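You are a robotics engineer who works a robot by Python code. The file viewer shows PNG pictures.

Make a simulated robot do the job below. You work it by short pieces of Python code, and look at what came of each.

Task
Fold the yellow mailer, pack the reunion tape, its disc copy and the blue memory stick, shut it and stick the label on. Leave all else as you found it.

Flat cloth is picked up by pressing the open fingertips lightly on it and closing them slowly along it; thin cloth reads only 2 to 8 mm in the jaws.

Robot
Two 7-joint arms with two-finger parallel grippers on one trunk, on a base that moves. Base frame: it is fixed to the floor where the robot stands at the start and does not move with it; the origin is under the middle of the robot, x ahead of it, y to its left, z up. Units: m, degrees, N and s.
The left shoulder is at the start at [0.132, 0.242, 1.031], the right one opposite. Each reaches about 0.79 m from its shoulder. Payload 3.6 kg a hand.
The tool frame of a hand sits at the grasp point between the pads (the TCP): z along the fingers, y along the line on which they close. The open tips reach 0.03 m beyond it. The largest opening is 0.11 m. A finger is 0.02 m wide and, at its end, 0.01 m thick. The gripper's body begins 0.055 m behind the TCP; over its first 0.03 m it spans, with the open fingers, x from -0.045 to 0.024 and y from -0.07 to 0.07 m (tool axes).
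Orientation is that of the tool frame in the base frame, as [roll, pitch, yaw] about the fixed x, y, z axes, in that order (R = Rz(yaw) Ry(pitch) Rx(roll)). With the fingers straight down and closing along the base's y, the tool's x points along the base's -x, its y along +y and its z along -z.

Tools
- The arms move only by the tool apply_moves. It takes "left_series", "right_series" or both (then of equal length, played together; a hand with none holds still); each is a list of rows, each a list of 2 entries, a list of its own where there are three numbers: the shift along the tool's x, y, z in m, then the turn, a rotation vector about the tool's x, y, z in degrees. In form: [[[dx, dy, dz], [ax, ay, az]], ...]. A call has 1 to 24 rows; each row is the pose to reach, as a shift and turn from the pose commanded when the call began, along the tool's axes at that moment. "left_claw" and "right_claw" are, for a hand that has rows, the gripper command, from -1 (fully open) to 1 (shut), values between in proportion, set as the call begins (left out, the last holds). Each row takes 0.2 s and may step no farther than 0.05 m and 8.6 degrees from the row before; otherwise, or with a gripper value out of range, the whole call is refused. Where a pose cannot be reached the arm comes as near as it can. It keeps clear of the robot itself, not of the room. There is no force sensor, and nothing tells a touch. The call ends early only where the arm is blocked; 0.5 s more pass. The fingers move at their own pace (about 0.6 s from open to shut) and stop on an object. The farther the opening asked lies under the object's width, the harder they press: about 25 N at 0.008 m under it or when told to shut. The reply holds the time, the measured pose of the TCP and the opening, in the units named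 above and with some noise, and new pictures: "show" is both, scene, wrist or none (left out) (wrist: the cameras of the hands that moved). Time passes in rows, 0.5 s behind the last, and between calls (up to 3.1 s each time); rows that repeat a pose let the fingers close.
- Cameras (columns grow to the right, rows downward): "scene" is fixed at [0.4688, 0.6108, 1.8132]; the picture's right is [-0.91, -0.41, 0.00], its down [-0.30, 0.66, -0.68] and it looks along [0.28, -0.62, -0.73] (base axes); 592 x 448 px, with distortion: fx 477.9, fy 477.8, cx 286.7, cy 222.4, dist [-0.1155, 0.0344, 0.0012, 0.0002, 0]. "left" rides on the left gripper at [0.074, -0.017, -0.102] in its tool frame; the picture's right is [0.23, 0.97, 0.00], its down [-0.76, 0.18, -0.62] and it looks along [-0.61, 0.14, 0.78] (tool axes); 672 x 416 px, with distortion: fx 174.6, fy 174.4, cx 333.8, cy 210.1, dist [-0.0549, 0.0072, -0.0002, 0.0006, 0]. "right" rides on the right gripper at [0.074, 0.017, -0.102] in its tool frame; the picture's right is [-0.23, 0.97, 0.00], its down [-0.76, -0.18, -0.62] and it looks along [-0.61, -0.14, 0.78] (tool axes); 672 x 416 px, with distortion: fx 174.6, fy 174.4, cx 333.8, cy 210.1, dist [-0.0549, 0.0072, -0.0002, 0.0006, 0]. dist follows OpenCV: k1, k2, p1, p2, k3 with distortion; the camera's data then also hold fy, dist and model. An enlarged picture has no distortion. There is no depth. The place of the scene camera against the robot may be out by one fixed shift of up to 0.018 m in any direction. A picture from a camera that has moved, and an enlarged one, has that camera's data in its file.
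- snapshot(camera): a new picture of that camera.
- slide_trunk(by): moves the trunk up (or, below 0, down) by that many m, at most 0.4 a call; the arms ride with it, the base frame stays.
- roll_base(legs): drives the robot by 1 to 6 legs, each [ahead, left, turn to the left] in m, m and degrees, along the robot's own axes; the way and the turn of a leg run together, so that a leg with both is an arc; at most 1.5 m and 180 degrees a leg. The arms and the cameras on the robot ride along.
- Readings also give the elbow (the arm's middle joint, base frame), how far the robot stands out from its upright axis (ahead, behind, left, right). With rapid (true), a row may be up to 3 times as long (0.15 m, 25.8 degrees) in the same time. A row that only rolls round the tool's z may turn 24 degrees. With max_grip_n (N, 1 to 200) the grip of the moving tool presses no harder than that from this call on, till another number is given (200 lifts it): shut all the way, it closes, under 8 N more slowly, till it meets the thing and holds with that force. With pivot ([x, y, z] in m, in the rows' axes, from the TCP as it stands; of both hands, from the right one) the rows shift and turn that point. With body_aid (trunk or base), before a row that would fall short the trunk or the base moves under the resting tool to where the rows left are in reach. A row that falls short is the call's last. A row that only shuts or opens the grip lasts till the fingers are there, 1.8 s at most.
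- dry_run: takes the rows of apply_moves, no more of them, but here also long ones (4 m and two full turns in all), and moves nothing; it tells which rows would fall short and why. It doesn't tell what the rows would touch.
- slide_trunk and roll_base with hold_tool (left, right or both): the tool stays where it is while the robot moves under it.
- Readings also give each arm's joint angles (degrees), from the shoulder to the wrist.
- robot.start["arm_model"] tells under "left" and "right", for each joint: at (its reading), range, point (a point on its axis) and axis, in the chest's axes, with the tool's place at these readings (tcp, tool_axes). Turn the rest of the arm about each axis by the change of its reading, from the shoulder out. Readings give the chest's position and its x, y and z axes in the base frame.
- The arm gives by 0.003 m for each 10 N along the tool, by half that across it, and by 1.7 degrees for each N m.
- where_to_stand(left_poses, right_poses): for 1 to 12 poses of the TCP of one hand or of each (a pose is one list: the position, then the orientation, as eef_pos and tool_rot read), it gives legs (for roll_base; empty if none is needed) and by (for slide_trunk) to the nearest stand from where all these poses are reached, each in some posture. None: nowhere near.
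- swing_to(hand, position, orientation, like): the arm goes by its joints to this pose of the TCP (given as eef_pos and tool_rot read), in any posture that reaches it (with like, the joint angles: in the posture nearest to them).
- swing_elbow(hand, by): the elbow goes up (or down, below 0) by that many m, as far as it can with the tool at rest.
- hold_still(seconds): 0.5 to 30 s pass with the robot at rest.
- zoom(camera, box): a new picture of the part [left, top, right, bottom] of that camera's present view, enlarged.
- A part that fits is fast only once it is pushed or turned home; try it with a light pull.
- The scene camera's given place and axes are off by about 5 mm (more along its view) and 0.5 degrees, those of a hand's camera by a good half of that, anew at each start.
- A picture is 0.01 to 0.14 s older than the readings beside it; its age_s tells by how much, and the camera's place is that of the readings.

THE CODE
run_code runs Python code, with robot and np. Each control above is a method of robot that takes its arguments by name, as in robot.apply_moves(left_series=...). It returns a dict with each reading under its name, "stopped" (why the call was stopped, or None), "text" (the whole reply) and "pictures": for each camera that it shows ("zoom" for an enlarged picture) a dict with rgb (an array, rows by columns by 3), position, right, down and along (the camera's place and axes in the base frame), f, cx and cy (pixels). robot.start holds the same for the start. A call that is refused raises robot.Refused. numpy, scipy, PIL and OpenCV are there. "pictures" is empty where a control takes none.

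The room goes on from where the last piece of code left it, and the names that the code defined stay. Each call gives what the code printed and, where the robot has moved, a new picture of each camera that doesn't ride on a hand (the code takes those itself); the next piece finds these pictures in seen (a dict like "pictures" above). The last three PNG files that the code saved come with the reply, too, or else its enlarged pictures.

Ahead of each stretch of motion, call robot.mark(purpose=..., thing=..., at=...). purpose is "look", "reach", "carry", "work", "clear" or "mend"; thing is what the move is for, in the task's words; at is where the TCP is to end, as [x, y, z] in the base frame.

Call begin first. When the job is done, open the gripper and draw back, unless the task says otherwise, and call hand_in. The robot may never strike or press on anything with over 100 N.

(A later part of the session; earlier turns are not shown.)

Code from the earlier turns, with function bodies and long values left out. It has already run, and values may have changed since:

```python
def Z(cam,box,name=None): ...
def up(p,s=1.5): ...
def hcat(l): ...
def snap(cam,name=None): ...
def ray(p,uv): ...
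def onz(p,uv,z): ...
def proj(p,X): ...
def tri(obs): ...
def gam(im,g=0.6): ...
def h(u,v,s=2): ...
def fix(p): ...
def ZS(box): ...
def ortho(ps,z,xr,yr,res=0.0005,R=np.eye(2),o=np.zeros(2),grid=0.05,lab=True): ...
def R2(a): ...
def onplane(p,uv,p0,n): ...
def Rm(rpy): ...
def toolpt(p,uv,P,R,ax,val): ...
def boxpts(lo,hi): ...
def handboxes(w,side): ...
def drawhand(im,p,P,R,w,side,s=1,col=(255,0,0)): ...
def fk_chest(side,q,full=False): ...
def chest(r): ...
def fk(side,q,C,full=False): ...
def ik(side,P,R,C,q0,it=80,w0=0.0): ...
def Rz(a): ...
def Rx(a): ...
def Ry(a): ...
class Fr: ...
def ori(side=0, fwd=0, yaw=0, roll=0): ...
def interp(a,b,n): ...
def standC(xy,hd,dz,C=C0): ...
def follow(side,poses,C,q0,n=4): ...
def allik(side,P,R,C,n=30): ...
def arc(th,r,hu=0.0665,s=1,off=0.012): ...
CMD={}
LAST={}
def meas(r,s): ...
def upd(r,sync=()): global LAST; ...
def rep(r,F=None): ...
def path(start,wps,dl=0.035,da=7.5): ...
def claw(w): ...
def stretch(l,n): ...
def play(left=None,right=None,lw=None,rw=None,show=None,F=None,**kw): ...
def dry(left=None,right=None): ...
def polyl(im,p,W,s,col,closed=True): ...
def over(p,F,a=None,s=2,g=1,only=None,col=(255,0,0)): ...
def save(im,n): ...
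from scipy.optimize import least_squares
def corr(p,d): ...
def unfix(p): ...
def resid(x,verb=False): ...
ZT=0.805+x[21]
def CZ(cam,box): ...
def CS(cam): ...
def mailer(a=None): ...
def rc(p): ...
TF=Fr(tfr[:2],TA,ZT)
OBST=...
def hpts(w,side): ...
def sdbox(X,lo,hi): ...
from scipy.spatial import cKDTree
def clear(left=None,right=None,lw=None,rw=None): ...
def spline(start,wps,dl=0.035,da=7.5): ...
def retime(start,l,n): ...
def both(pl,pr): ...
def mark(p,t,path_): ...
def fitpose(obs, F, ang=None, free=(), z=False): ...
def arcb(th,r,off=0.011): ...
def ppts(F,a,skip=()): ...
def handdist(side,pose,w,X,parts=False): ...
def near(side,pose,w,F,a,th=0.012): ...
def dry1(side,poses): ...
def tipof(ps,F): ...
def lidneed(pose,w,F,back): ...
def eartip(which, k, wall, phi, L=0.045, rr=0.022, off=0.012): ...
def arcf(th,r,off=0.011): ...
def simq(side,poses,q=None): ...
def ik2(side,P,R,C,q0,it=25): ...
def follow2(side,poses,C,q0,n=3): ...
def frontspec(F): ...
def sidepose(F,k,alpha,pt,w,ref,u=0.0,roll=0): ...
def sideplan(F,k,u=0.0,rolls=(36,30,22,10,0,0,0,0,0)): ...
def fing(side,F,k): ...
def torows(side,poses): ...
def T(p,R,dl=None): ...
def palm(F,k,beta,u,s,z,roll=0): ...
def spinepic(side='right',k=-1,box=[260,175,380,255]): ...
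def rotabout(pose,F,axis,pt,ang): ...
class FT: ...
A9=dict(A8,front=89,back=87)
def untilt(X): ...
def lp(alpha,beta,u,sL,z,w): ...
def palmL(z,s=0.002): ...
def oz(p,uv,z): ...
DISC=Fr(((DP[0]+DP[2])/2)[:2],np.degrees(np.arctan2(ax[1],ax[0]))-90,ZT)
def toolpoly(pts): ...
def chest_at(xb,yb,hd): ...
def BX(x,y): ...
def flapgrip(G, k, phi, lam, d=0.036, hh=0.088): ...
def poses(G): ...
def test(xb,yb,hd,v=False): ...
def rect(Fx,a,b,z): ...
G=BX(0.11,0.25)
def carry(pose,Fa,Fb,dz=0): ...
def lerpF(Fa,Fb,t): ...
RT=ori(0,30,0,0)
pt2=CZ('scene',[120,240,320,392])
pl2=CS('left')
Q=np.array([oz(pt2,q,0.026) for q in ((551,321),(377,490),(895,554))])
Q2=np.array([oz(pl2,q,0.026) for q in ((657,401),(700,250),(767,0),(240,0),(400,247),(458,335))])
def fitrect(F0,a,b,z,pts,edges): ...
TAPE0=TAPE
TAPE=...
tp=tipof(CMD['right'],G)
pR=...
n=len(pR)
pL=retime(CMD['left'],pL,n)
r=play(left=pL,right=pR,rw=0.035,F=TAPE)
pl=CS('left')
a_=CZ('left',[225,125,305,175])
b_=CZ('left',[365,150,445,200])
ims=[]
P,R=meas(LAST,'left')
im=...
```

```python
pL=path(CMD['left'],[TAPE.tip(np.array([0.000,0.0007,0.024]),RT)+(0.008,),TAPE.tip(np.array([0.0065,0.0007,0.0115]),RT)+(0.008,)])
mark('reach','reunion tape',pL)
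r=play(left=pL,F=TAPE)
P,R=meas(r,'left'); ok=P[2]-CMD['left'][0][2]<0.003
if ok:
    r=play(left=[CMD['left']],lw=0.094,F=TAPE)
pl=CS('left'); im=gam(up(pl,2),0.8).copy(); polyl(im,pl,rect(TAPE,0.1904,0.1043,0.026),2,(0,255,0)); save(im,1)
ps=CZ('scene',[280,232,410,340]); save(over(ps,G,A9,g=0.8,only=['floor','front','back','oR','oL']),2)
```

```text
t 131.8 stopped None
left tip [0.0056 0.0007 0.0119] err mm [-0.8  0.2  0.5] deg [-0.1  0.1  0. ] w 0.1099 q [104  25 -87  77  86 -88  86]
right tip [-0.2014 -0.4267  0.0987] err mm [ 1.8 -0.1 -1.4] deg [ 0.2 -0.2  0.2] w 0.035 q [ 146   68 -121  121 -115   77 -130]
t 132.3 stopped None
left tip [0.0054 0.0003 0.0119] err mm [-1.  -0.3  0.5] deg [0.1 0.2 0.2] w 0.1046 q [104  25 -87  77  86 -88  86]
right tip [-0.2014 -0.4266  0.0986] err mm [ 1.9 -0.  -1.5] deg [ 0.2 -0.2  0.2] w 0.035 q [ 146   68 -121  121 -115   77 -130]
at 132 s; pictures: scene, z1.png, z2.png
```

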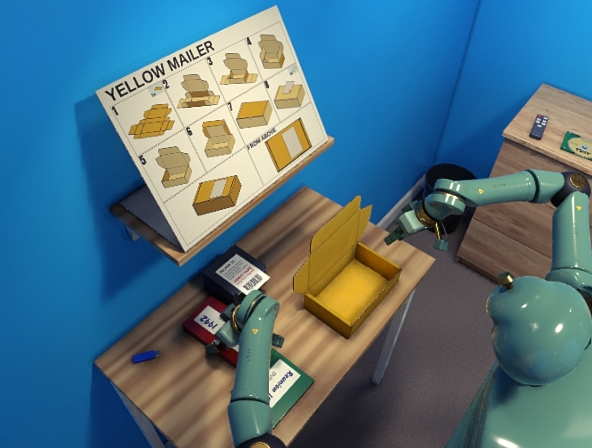

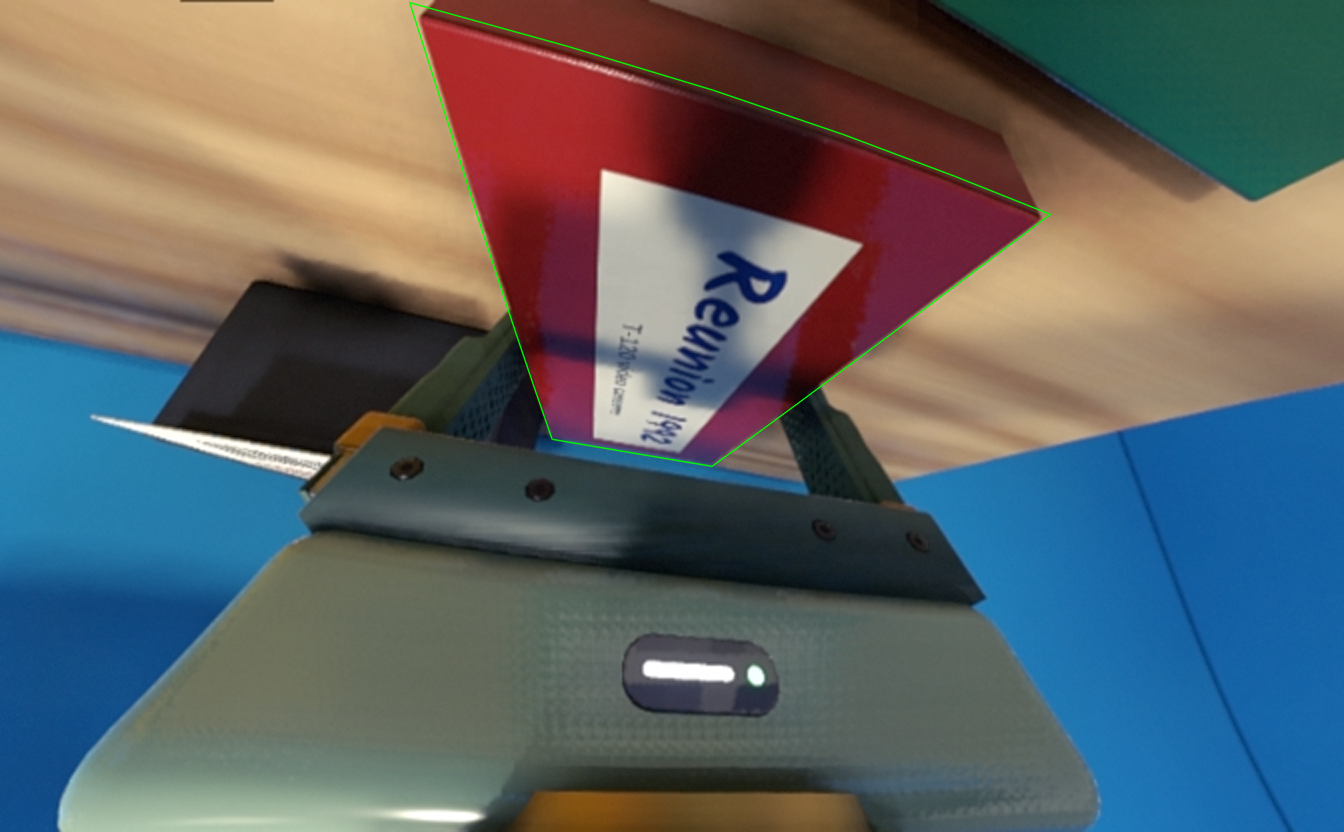

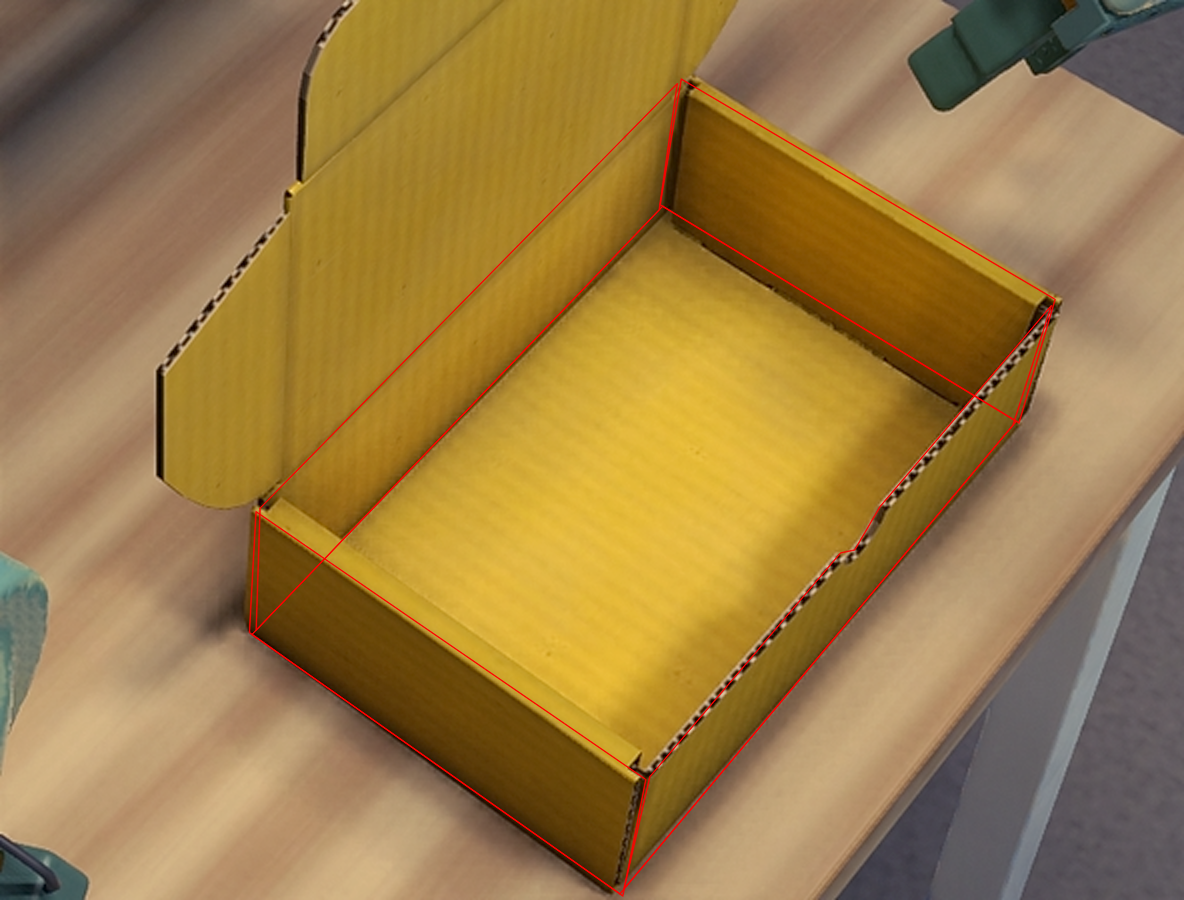

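```python
pr=CS('right'); save(over(pr,G,A9,g=0.6,only=['floor','front','back','oR','oL','lid','dL','dR','tuck']),1)
a_=CZ('scene',[335,310,365,340]); b_=CZ('scene',[295,280,325,310]); c_=CZ('scene',[385,255,415,285]); d_=CZ('scene',[345,232,375,262])
ims=[gam(up(p,1),0.7)[:, 70:520] for p in (a_,b_,c_,d_)]
print([x.shape for x in ims],a_['rgb'].shape)
save(np.vstack([np.hstack(ims[:2]),np.hstack(ims[2:])]),2)
```

```text
[(450, 450, 3), (450, 450, 3), (450, 450, 3), (450, 450, 3)] (450, 592, 3)
at 132 s; pictures: z1.png, z2.png
```

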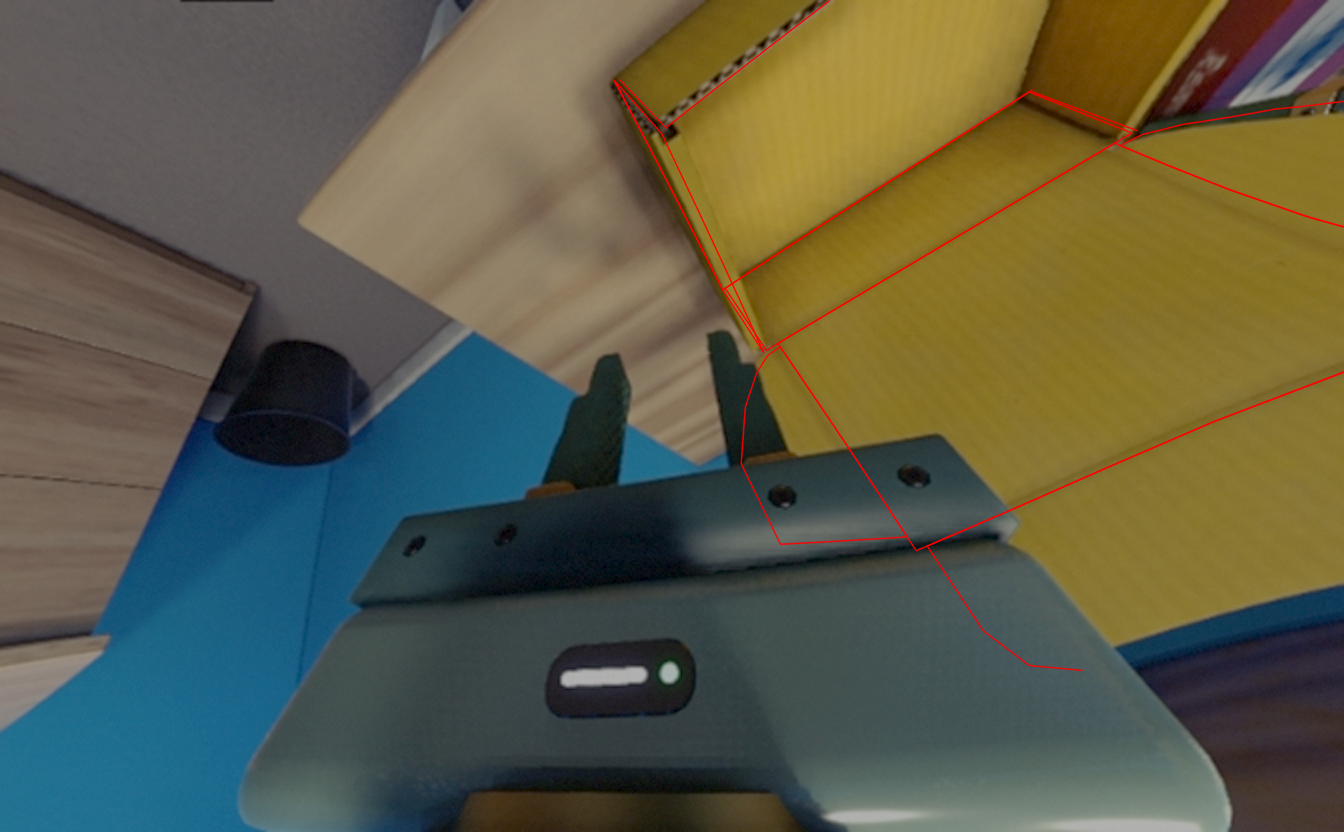

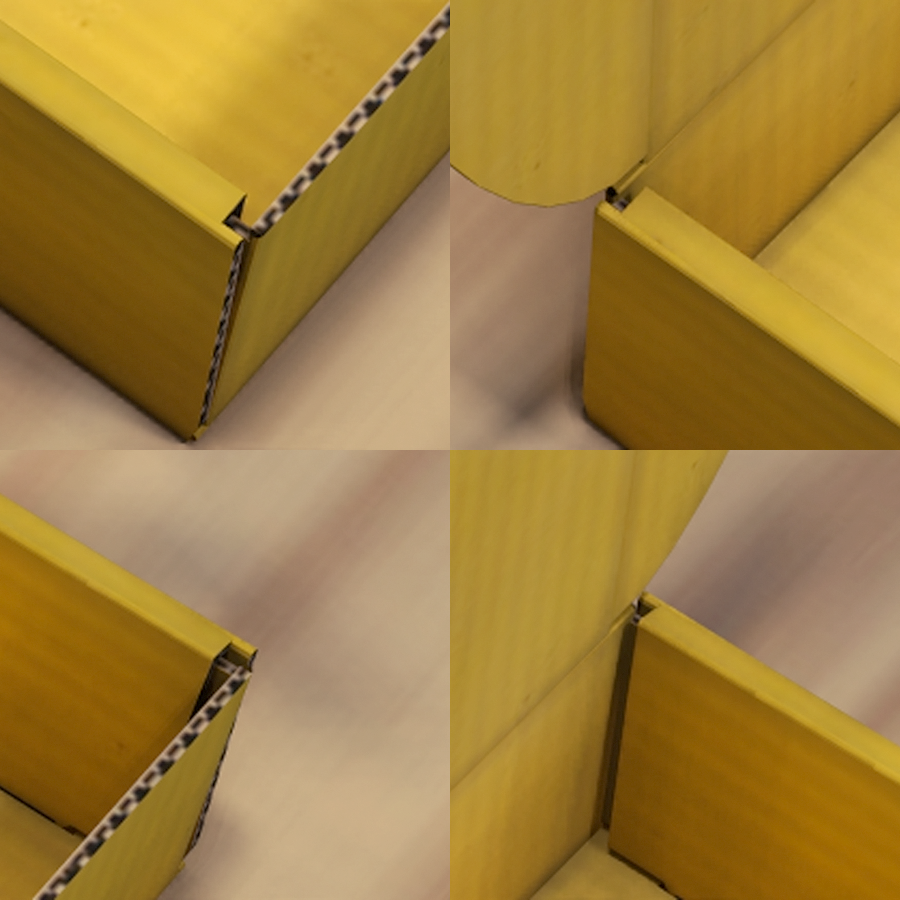

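```python
def g_(p,uv,z): return G.b(np.ravel(onz(p,np.array(uv,float),ZT+z)))[:2].round(4)
print('front top in',g_(a_,(253+70,228),0.0648),g_(a_,(448+70,3),0.0648),g_(c_,(243+70,218),0.0648),g_(c_,(33+70,447),0.0648))
print('front top out',g_(a_,(263+70,236),0.0648),g_(c_,(250+70,226),0.0648))
print('back crease',g_(b_,(650-380,165),0.0648),g_(b_,(810-380,8),0.0648),g_(d_,(617-380,165),0.0648),g_(d_,(452-380,338),0.0648))
print('back floor',g_(b_,(752-380,258),0.003),g_(b_,(899-380,113),0.003),g_(d_,(600-380,382),0.003),g_(d_,(530-380,447),0.003))
print('left spine inner',g_(a_,(247+70,194),0.068),g_(b_,(647-380,186),0.068),'right spine inner',g_(c_,(216+70,206),0.067),g_(d_,(640-380,176),0.067), 'right foot',g_(d_,(610-380,402),0.003))
print('left outer top',g_(a_,(237+70,246),0.066),g_(b_,(596-380,208),0.066))
```

```text
front top in [-0.0683  0.1074] [-0.0687  0.052 ] [-0.0718 -0.1064] [-0.0698 -0.0403]
front top out [-0.0703  0.1075] [-0.0737 -0.1056]
back crease [0.0685 0.0969] [0.0677 0.0533] [ 0.0673 -0.106 ] [ 0.0667 -0.0525]
back floor [0.0673 0.0653] [0.0662 0.0232] [ 0.0638 -0.1071] [ 0.065  -0.0854]
left spine inner [-0.0649  0.1047] [0.0649 0.1024] right spine inner [-0.0674 -0.1039] [ 0.0617 -0.1048] right foot [ 0.0596 -0.1043]
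left outer top [-0.0685  0.1124] [0.0695 0.1103]
at 132 s; pictures: none, as the robot has not moved
```

```python
G=Fr(G.w(np.array([-0.001,-0.0003,0]))[:2],G.a-0.8,ZT); F=G; A9.update(front=88,back=89)
TH=Fr(TAPE.w(np.array([0.0015,0.0003,0]))[:2],TAPE.a,ZT); HP=CMD['left']
def tapepose(Fx,p,yaw):
    W_=Fr(Fx.w(np.array([p[0],p[1],0]))[:2],Fx.a+yaw,ZT); return carry(HP,TH,W_,p[2])
gx,gy,gz=np.meshgrid(np.linspace(-.0952,.0952,20),np.linspace(-.0525,.0525,11),[0,0.013,0.027]); TPT=(TH.w(np.c_[gx.ravel(),gy.ravel(),gz.ravel()])-HP[0])@HP[1]
def loadclear(poses,pts,F,A,skip=('tape',)):
    M={k:cKDTree(v) for k,v in ppts(F,A).items()}; best={}
    for i,(P,R) in enumerate(poses):
        X=pts@R.T+P; d={k:sdbox(Fo.b(X),lo,hi).min() for k,(Fo,lo,hi) in OBST.items() if k not in skip}
        d.update({k:t.query(X)[0].min() for k,t in M.items()})
        for k,v in d.items():
            if k not in best or v<best[k][0]: best[k]=(round(float(v),4),i)
    print({k:v for k,v in best.items() if v[0]<0.03})
wl=[tapepose(TF,(0.270,0.543,0.022),3)+(0.012,),tapepose(TF,(0.20,0.552,0.062),-10),tapepose(TF,(0.125,0.525,0.082),-48),tapepose(TF,(0.095,0.44,0.083),-82),tapepose(G,(-0.014,0.075,0.083),-90),tapepose(G,(-0.006,0.006,0.080),-90)+(0.025,),tapepose(G,(-0.001,0.0,0.070),-90)+(0.01,)]
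pL=spline(CMD['left'],wl,dl=0.04,da=8); print(len(pL))
loadclear(pL,TPT,G,A9); OB=OBST.pop('tape'); clear(left=pL,lw=0.1046)
print([(i,near('left',x,0.1046,G,A9,0.008)) for i,x in enumerate(pL) if near('left',x,0.1046,G,A9,0.008)])
for z in (0.04,0.02,0.003): print(z,near('left',tapepose(G,(-0.0003,0,z),-90),0.1046,G,A9,0.006))
dry(left=pL)
```

```text
22
{'table': (0.0087, 0), 'disp': (0.0081, 3), 'disc': (0.0124, 0), 'label': (0.0122, 4), 'front': (0.0181, 21), 'back': (0.0178, 21), 'lid': (0.0173, 21), 'dR': (0.0179, 21), 'efR': (0.0148, 21), 'ebR': (0.0149, 21), 'oR': (0.0152, 21), 'iR': (0.0092, 21), 'dL': (0.0041, 12), 'efL': (0.0148, 21), 'ebL': (0.0149, 21), 'oL': (0.0152, 21), 'iL': (0.0092, 21)}
n 22 {'Ltable': (0.0152, 0), 'Ldisp': (0.0086, 0), 'Llabel': (0.0105, 0)}
[(18, ['body-lid 5']), (19, ['body-lid 3']), (20, ['f-lid 6', 'body-lid 0']), (21, ['f-lid 2', 'body-lid -4'])]
0.04 ['f-front 4', 'f-back 2', 'f-lid 0', 'body-lid -5']
0.02 ['f-front 2', 'f-back 0', 'f-lid 0', 'body-lid -5']
0.003 ['f-front 1', 'body-front 5', 'f-back -0', 'body-back 4', 'f-lid 0', 'body-lid -5']
every row is in reach
at 132 s; pictures: scene
```

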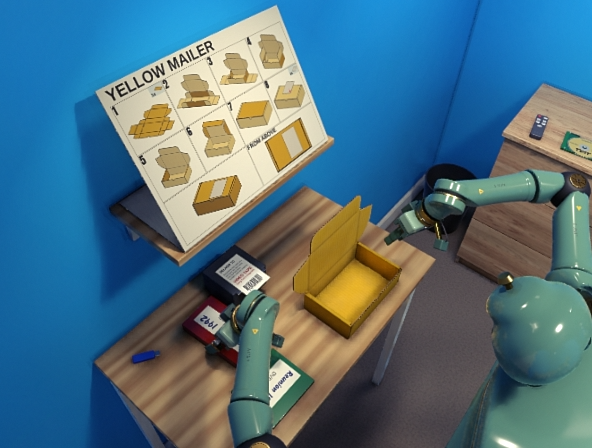

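```python
wl=[tapepose(TF,(0.270,0.546,0.022),3.6)+(0.012,),tapepose(TF,(0.195,0.560,0.062),-4),tapepose(TF,(0.112,0.535,0.082),-45),tapepose(TF,(0.085,0.44,0.083),-82),tapepose(G,(-0.016,0.075,0.083),-90),tapepose(G,(-0.007,0.006,0.080),-90)+(0.03,),tapepose(G,(-0.001,0.0,0.068),-90)+(0.012,)]
pL=spline(CMD['left'],wl,dl=0.04,da=8); print(len(pL))
loadclear(pL,TPT,G,A9); clear(left=pL,lw=0.1046)
mark('carry','reunion tape',[tapepose(G,(0,0,0.003),-90)])
r=play(left=pL,F=G)
pl=CS('left'); pr=CS('right'); ps=CZ('scene',[280,232,410,340])
P,R=meas(r,'left'); TC=(np.array([rect(TH,0.1904,0.105,z) for z in (0,0.027)])-HP[0])@HP[1]
for i,(p,g) in enumerate(((pl,0.8),(pr,0.6),(ps,0.8))):
    im=over(p,G,A9,g=g,only=['floor','front','back','oR','oL'])
    for c in TC: polyl(im,p,c@R.T+P,2,(0,255,0))
    save(im,i+1)
```

```text
23
{'table': (0.0084, 0), 'disp': (0.0094, 0), 'disc': (0.0123, 0), 'label': (0.0256, 5), 'front': (0.0176, 22), 'back': (0.0174, 22), 'lid': (0.0174, 22), 'dR': (0.0178, 22), 'efR': (0.0138, 22), 'ebR': (0.014, 22), 'oR': (0.0148, 22), 'iR': (0.0088, 22), 'dL': (0.0162, 13), 'efL': (0.0138, 22), 'ebL': (0.014, 22), 'oL': (0.0148, 22), 'iL': (0.0088, 22)}
n 23 {'Ltable': (0.0149, 0), 'Ldisp': (0.0084, 0), 'Llabel': (0.011, 0)}
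t 137.4 stopped None
left tip [-0.0016 -0.0043  0.0802] err mm [-0.7  1.   0.6] deg [-0.2  0.2 -0.1] w 0.1046 q [104   0 -75  72 118 -88   5]
right tip [-0.0072 -0.1498  0.0992] err mm [ 1.5 -0.5 -0.9] deg [ 0.2 -0.2  0.2] w 0.035 q [ 146   68 -121  121 -114   77 -131]
at 137 s; pictures: scene, z1.png, z2.png, z3.png
```

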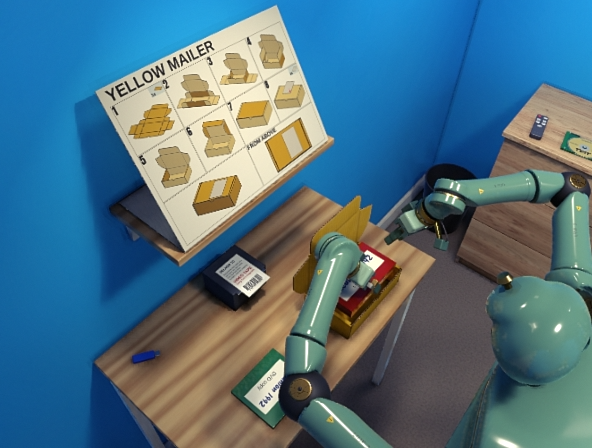

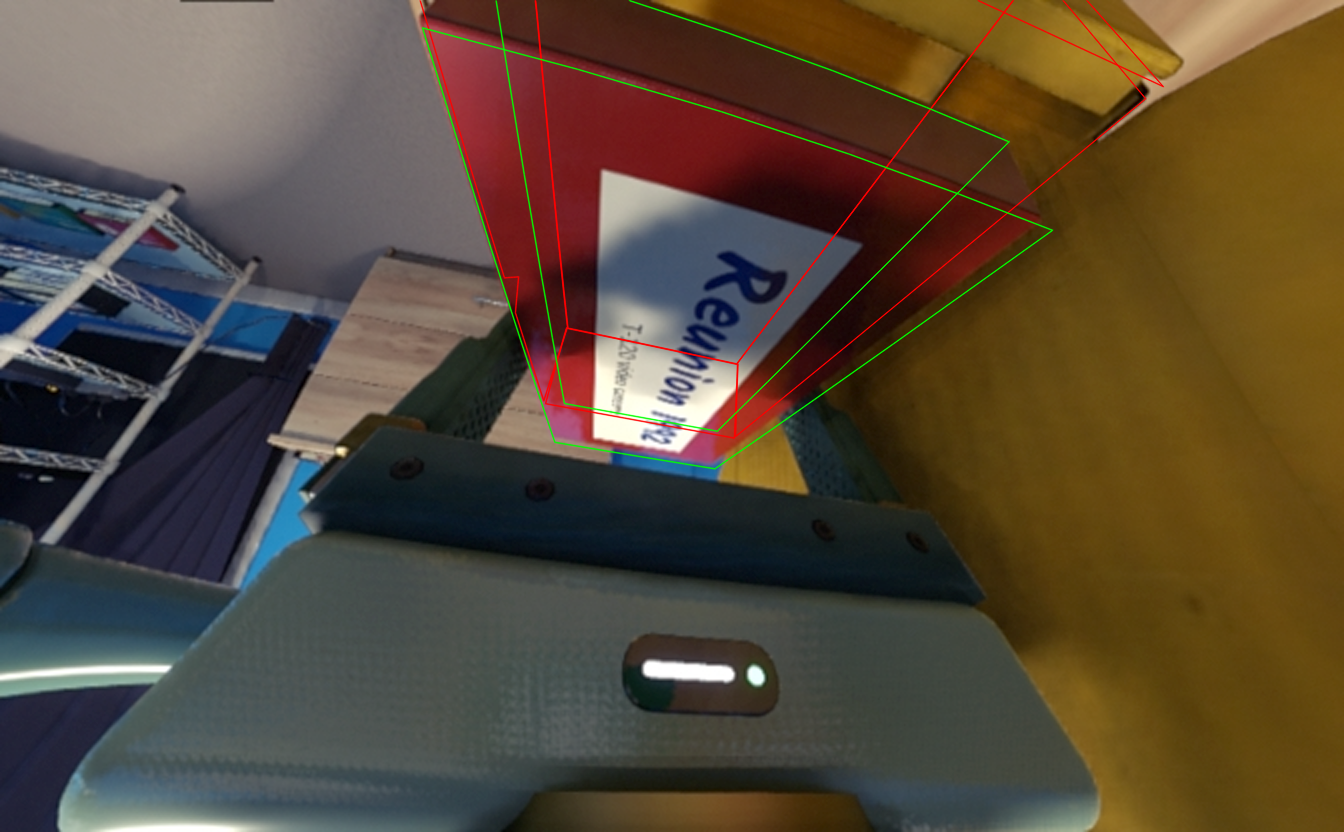

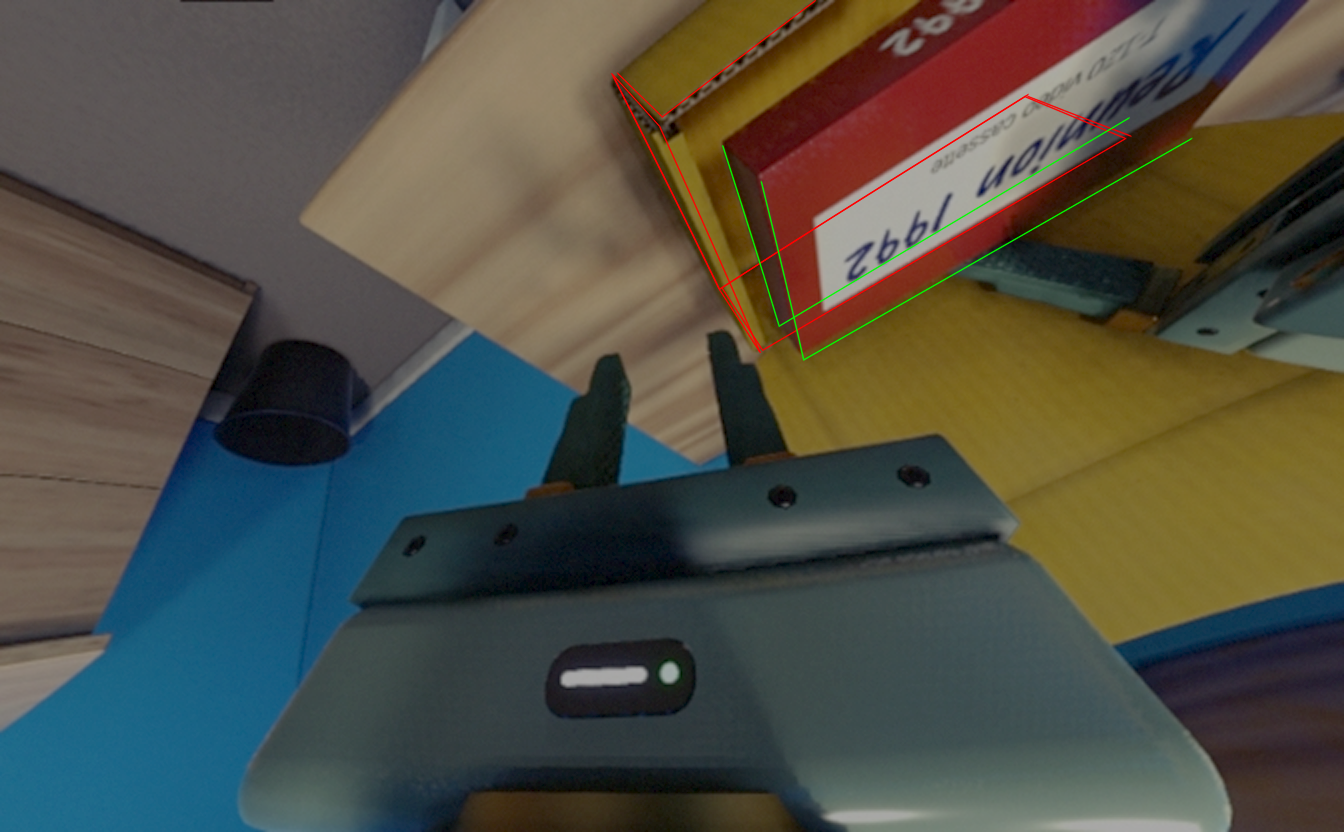

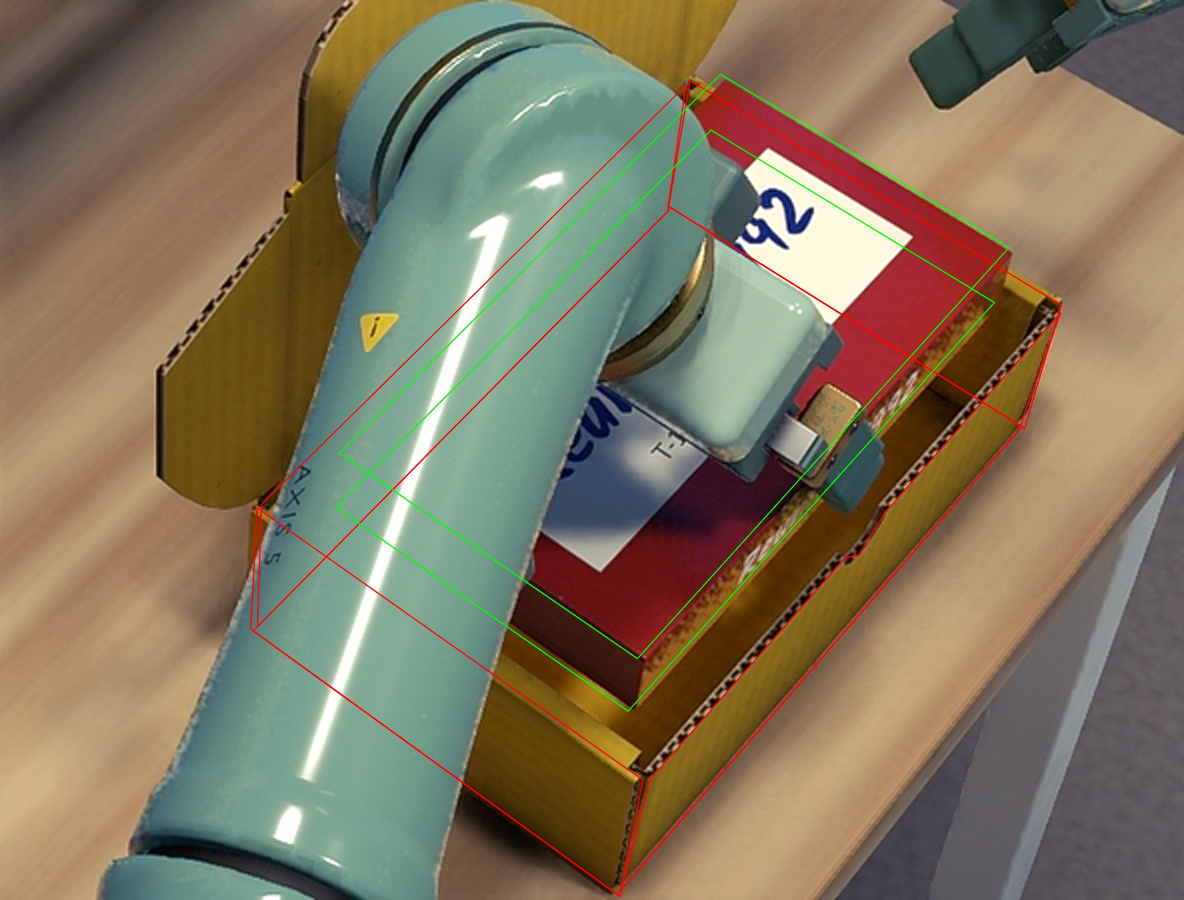

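```python
pL=spline(CMD['left'],[tapepose(G,(0.0012,0.0,0.040),-90)+(0.012,),tapepose(G,(0.0012,0.0,0.024),-90)+(0.006,)])
r=play(left=pL,F=G)
e=meas(r,'left')[0]-CMD['left'][0]
if abs(e[2])<0.0025 and not r['stopped']:
    pL=spline(CMD['left'],[tapepose(G,(0.0008,0.0,0.009),-90)+(0.008,),tapepose(G,(0.0008,0.0,0.0022),-90)+(0.004,)])
    r=play(left=pL,F=G)
pr=CS('right'); ps=CZ('scene',[280,232,410,340])
save(over(pr,G,A9,g=0.6,only=['floor','front','back','oR','oL']),2); save(over(ps,G,A9,g=0.8,only=['floor','front','back','oR','oL']),3)
```

```text
t 138.8 stopped None
left tip [ 0.0004 -0.0037  0.0368] err mm [-0.7  1.7  1.2] deg [-0.2  0.2 -0.1] w 0.1046 q [ 99   0 -77  72 112 -85   3]
right tip [-0.0071 -0.1498  0.0991] err mm [ 1.6 -0.6 -1. ] deg [ 0.2 -0.2  0.2] w 0.035 q [ 146   68 -121  121 -114   77 -131]
t 140.0 stopped None
left tip [-0.0008 -0.0049  0.0157] err mm [-1.8  0.7  1.9] deg [-0.2  0.2 -0.1] w 0.1046 q [ 97   0 -77  72 110 -83   1]
right tip [-0.0079 -0.1501  0.0998] err mm [ 0.8 -0.6 -0.3] deg [ 0.2 -0.2  0.2] w 0.035 q [ 146   68 -121  121 -114   77 -131]
at 140 s; pictures: scene, z2.png, z3.png
```

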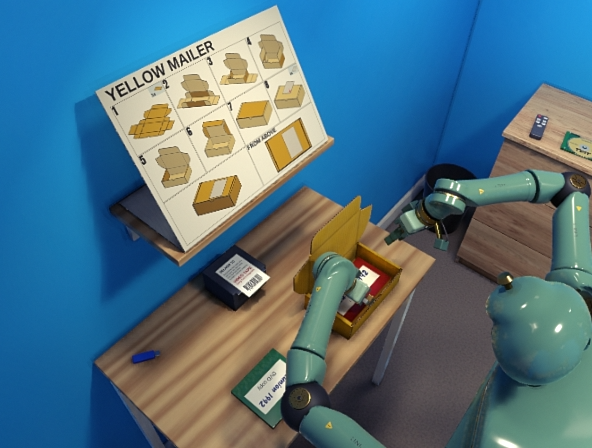

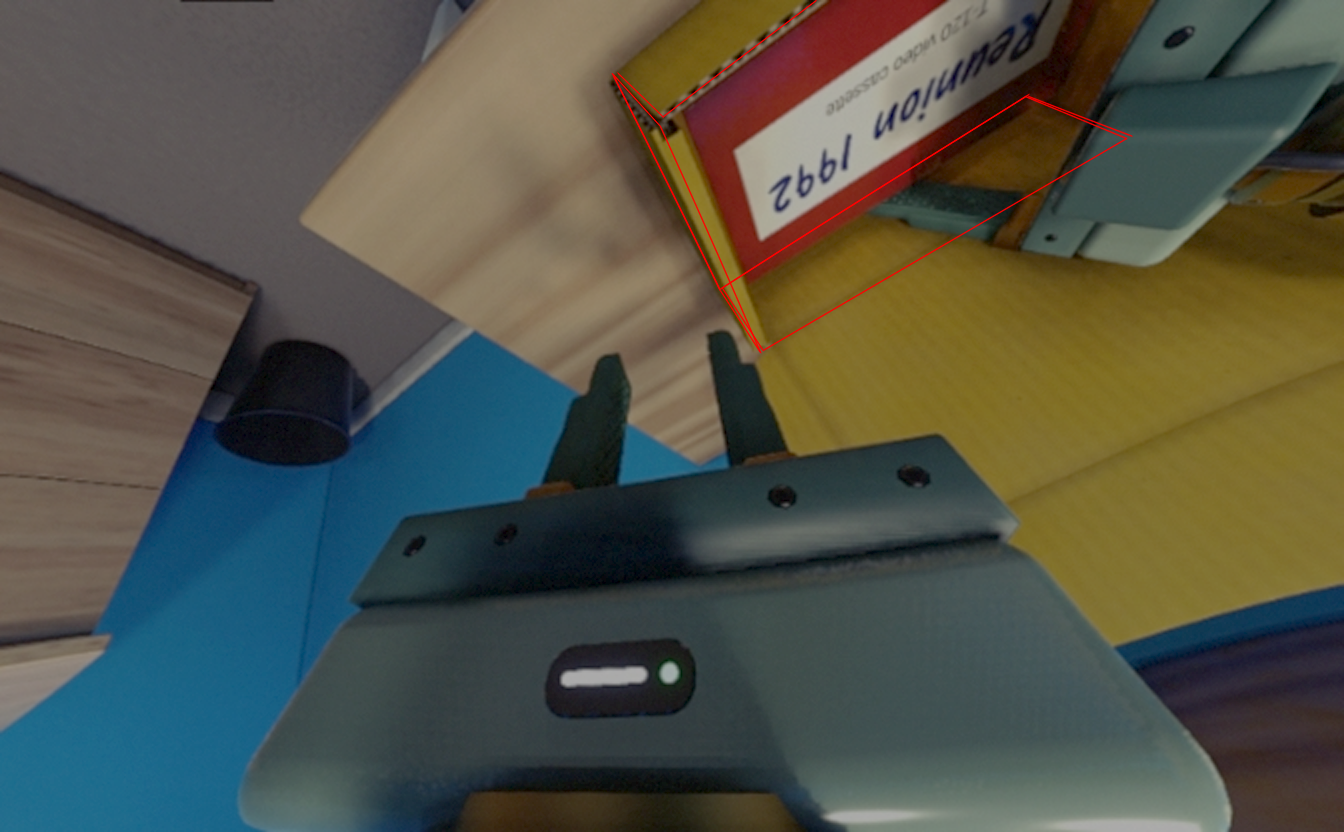

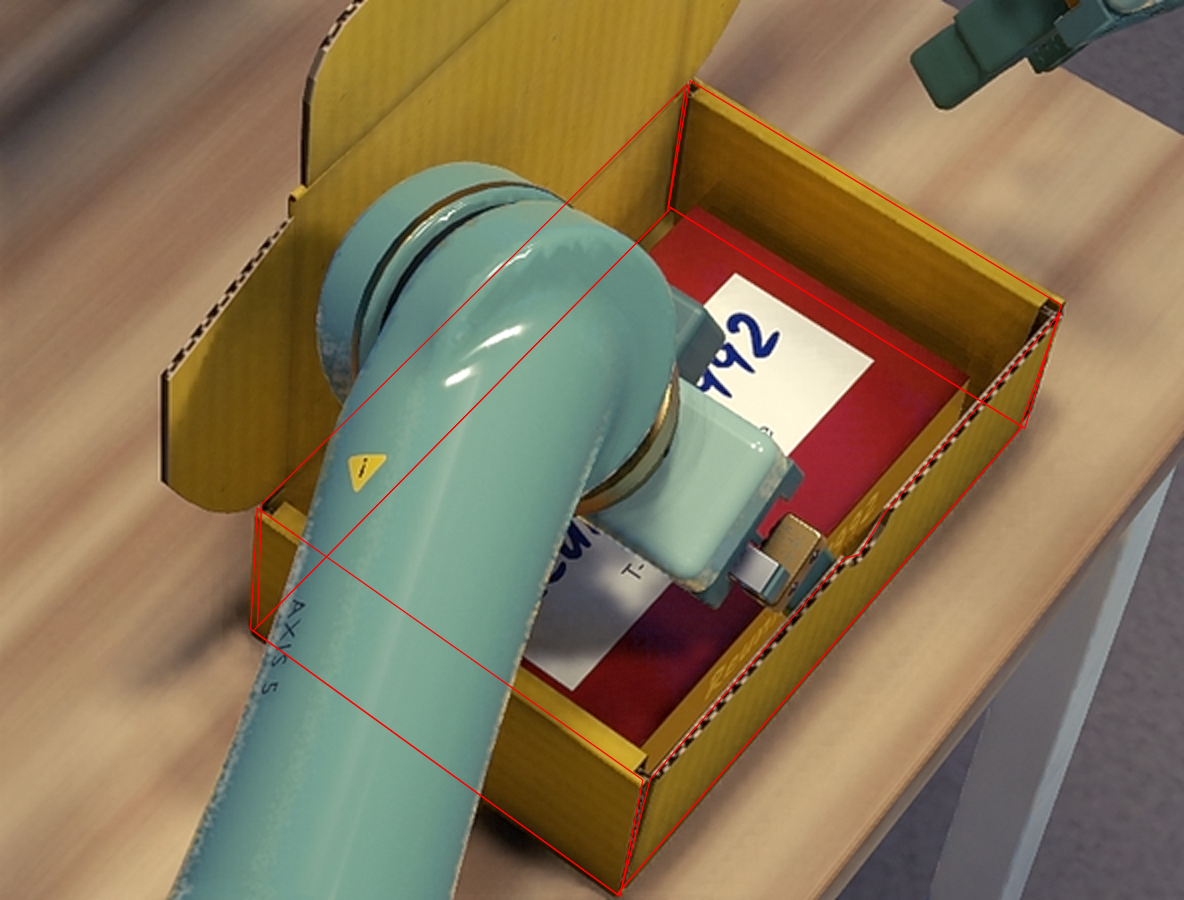

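```python
RI=ori(0,30,-90,0)
pL=[T((0.0,-0.0045,0.0148),RI)]+spline(T((0.0,-0.0045,0.0148),RI),[T((0.0,0.004,0.034),RI,0.007),T((-0.001,0.02,0.062),RI,0.014),T((-0.008,0.045,0.090),ori(0,26,-90,0),0.02)])
mark('clear','reunion tape',pL)
r=play(left=pL,lw=0.1085,F=G)
ps=CZ('scene',[222,232,410,440]); im=over(ps,G,A9,g=0.8,only=['floor','front','back','oR','oL']); polyl(im,ps,rect(DISC,0.1243,0.1413,0.010),2,(255,255,0)); save(im,3)
pl=CS('left'); save(over(pl,G,A9,g=0.8,only=['floor','front','back','oR','oL']),1)
```

```text
t 142.2 stopped None
left tip [-0.0099  0.0465  0.0907] err mm [-1.4  2.1  0.7] deg [-0.1 -0.1  0.2] w 0.1086 q [106   7 -76  81 122 -94  10]
right tip [-0.0079 -0.15    0.0999] err mm [ 0.8 -0.5 -0.2] deg [ 0.2 -0.2  0.2] w 0.035 q [ 146   68 -121  121 -114   77 -131]
at 142 s; pictures: scene, z3.png, z1.png
```

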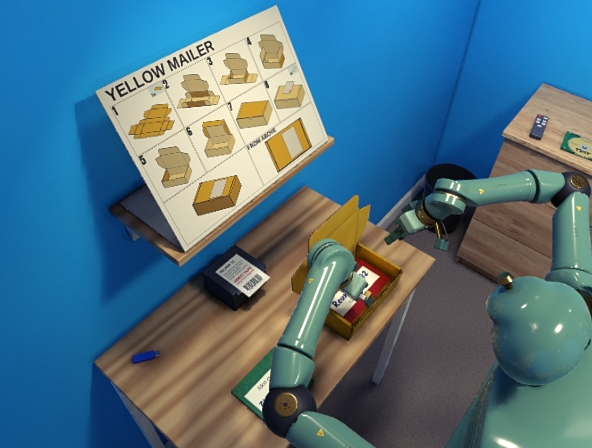

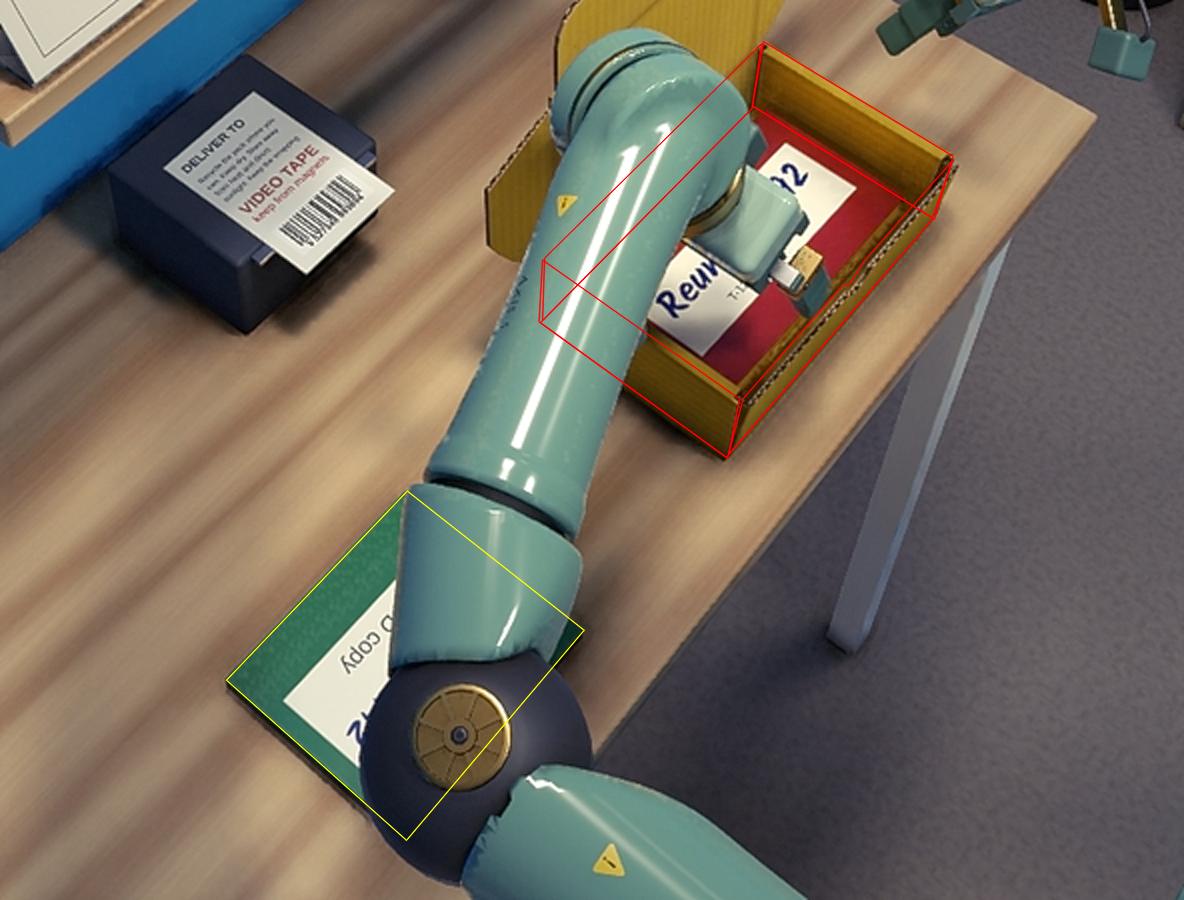

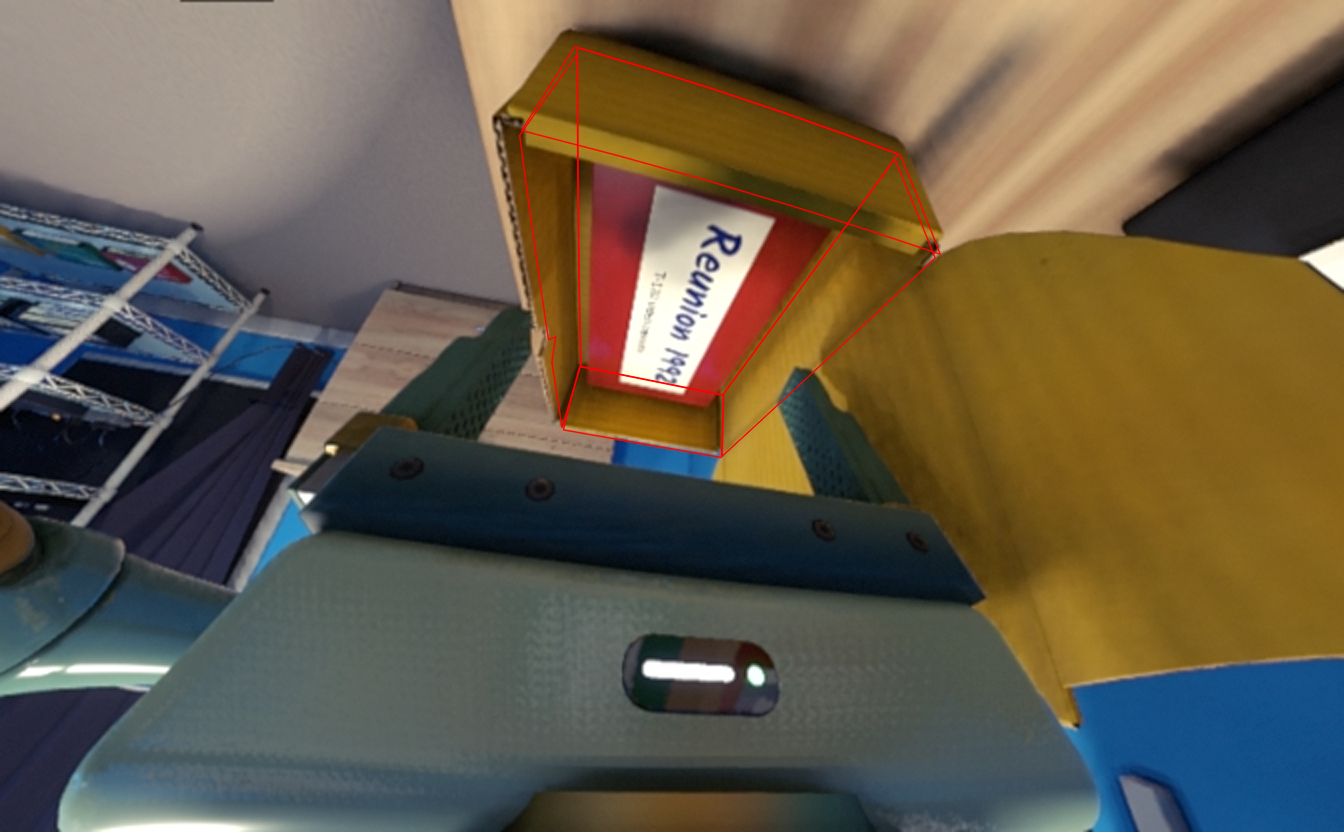

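```python
A9.update(front=85,back=88)
RL=ori(-5,0,0,90); RR=ori(5,0,0,90); HW=0.0707+0.010
def D(p,R,dl=None):
    x=DISC.tip(np.array(p,float),R); return x if dl is None else (x[0],x[1],dl)
pL=spline(CMD['left'],[T((-0.016,0.16,0.098),ori(-18,0,0,90)),D((-0.004,0.045,0.07),ori(-9,0,0,90)),D((0,HW+0.010,0.022),RL,0.025)],dl=0.04)
pR=spline(CMD['right'],[T((-0.022,-0.04,0.104),ori(8,14,0,48)),T((-0.02,0.14,0.096),ori(6,3,0,82)),D((-0.004,-HW-0.016,0.055),RR),D((0,-HW-0.010,0.022),RR,0.02)],dl=0.04,da=8)
pL,pR=both(pL,pR); print(len(pL))
clear(left=pL,right=pR,lw=0.05,rw=0.05); dry(left=pL,right=pR)
print([(i,near('right',x,0.05,G,A9,0.015)) for i,x in enumerate(pR) if near('right',x,0.05,G,A9,0.015)],[(i,near('left',x,0.1,G,A9,0.01)) for i,x in enumerate(pL) if near('left',x,0.1,G,A9,0.01)])
```

```text
14
n 14 {'hands': (0.0402, 11), 'Ltable': (0.0211, 13), 'Ldisc': (0.016, 13), 'Rtable': (0.0211, 13), 'Rdisc': (0.016, 13)}
every row is in reach
[] []
at 142 s; pictures: scene
```

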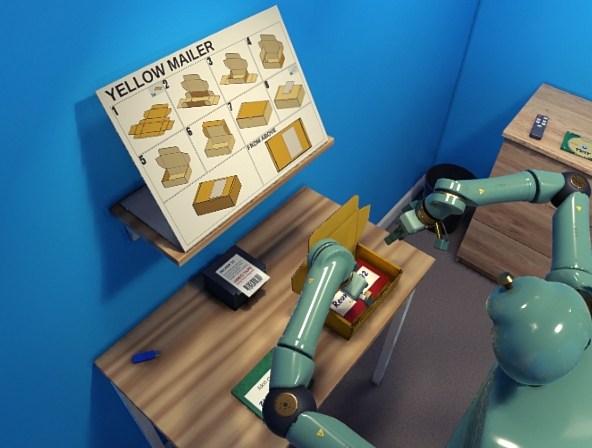

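```python
mark('reach','disc copy',pL)
r=play(left=pL,right=pR,lw=0.05,rw=0.05,F=DISC)
pl=CS('left'); pr=CS('right'); ps=CZ('scene',[222,232,410,440])
for i,(p,g) in enumerate(((pl,0.8),(pr,0.6),(ps,0.8))):
    im=over(p,G,A9,g=g,only=['floor','front','back','oR','oL']) if i==2 else gam(up(p,2),g).copy()
    polyl(im,p,rect(DISC,0.1243,0.1413,0.0104),2,(255,0,0)); save(im,i+1)
```

```text
t 145.5 stopped None
left tip [-0.0015  0.0902  0.0241] err mm [-1.7 -0.   2.1] deg [-0.1 -0.2 -0. ] w 0.0503 q [ 103   53  -80  101  128 -112   -5]
right tip [ 0.0008 -0.0904  0.0228] err mm [0.8 0.1 0.8] deg [-0.1 -0.2  0. ] w 0.0498 q [ 121   -3 -107   71  -95   87  -46]
at 145 s; pictures: scene, z1.png, z2.png, z3.png
```

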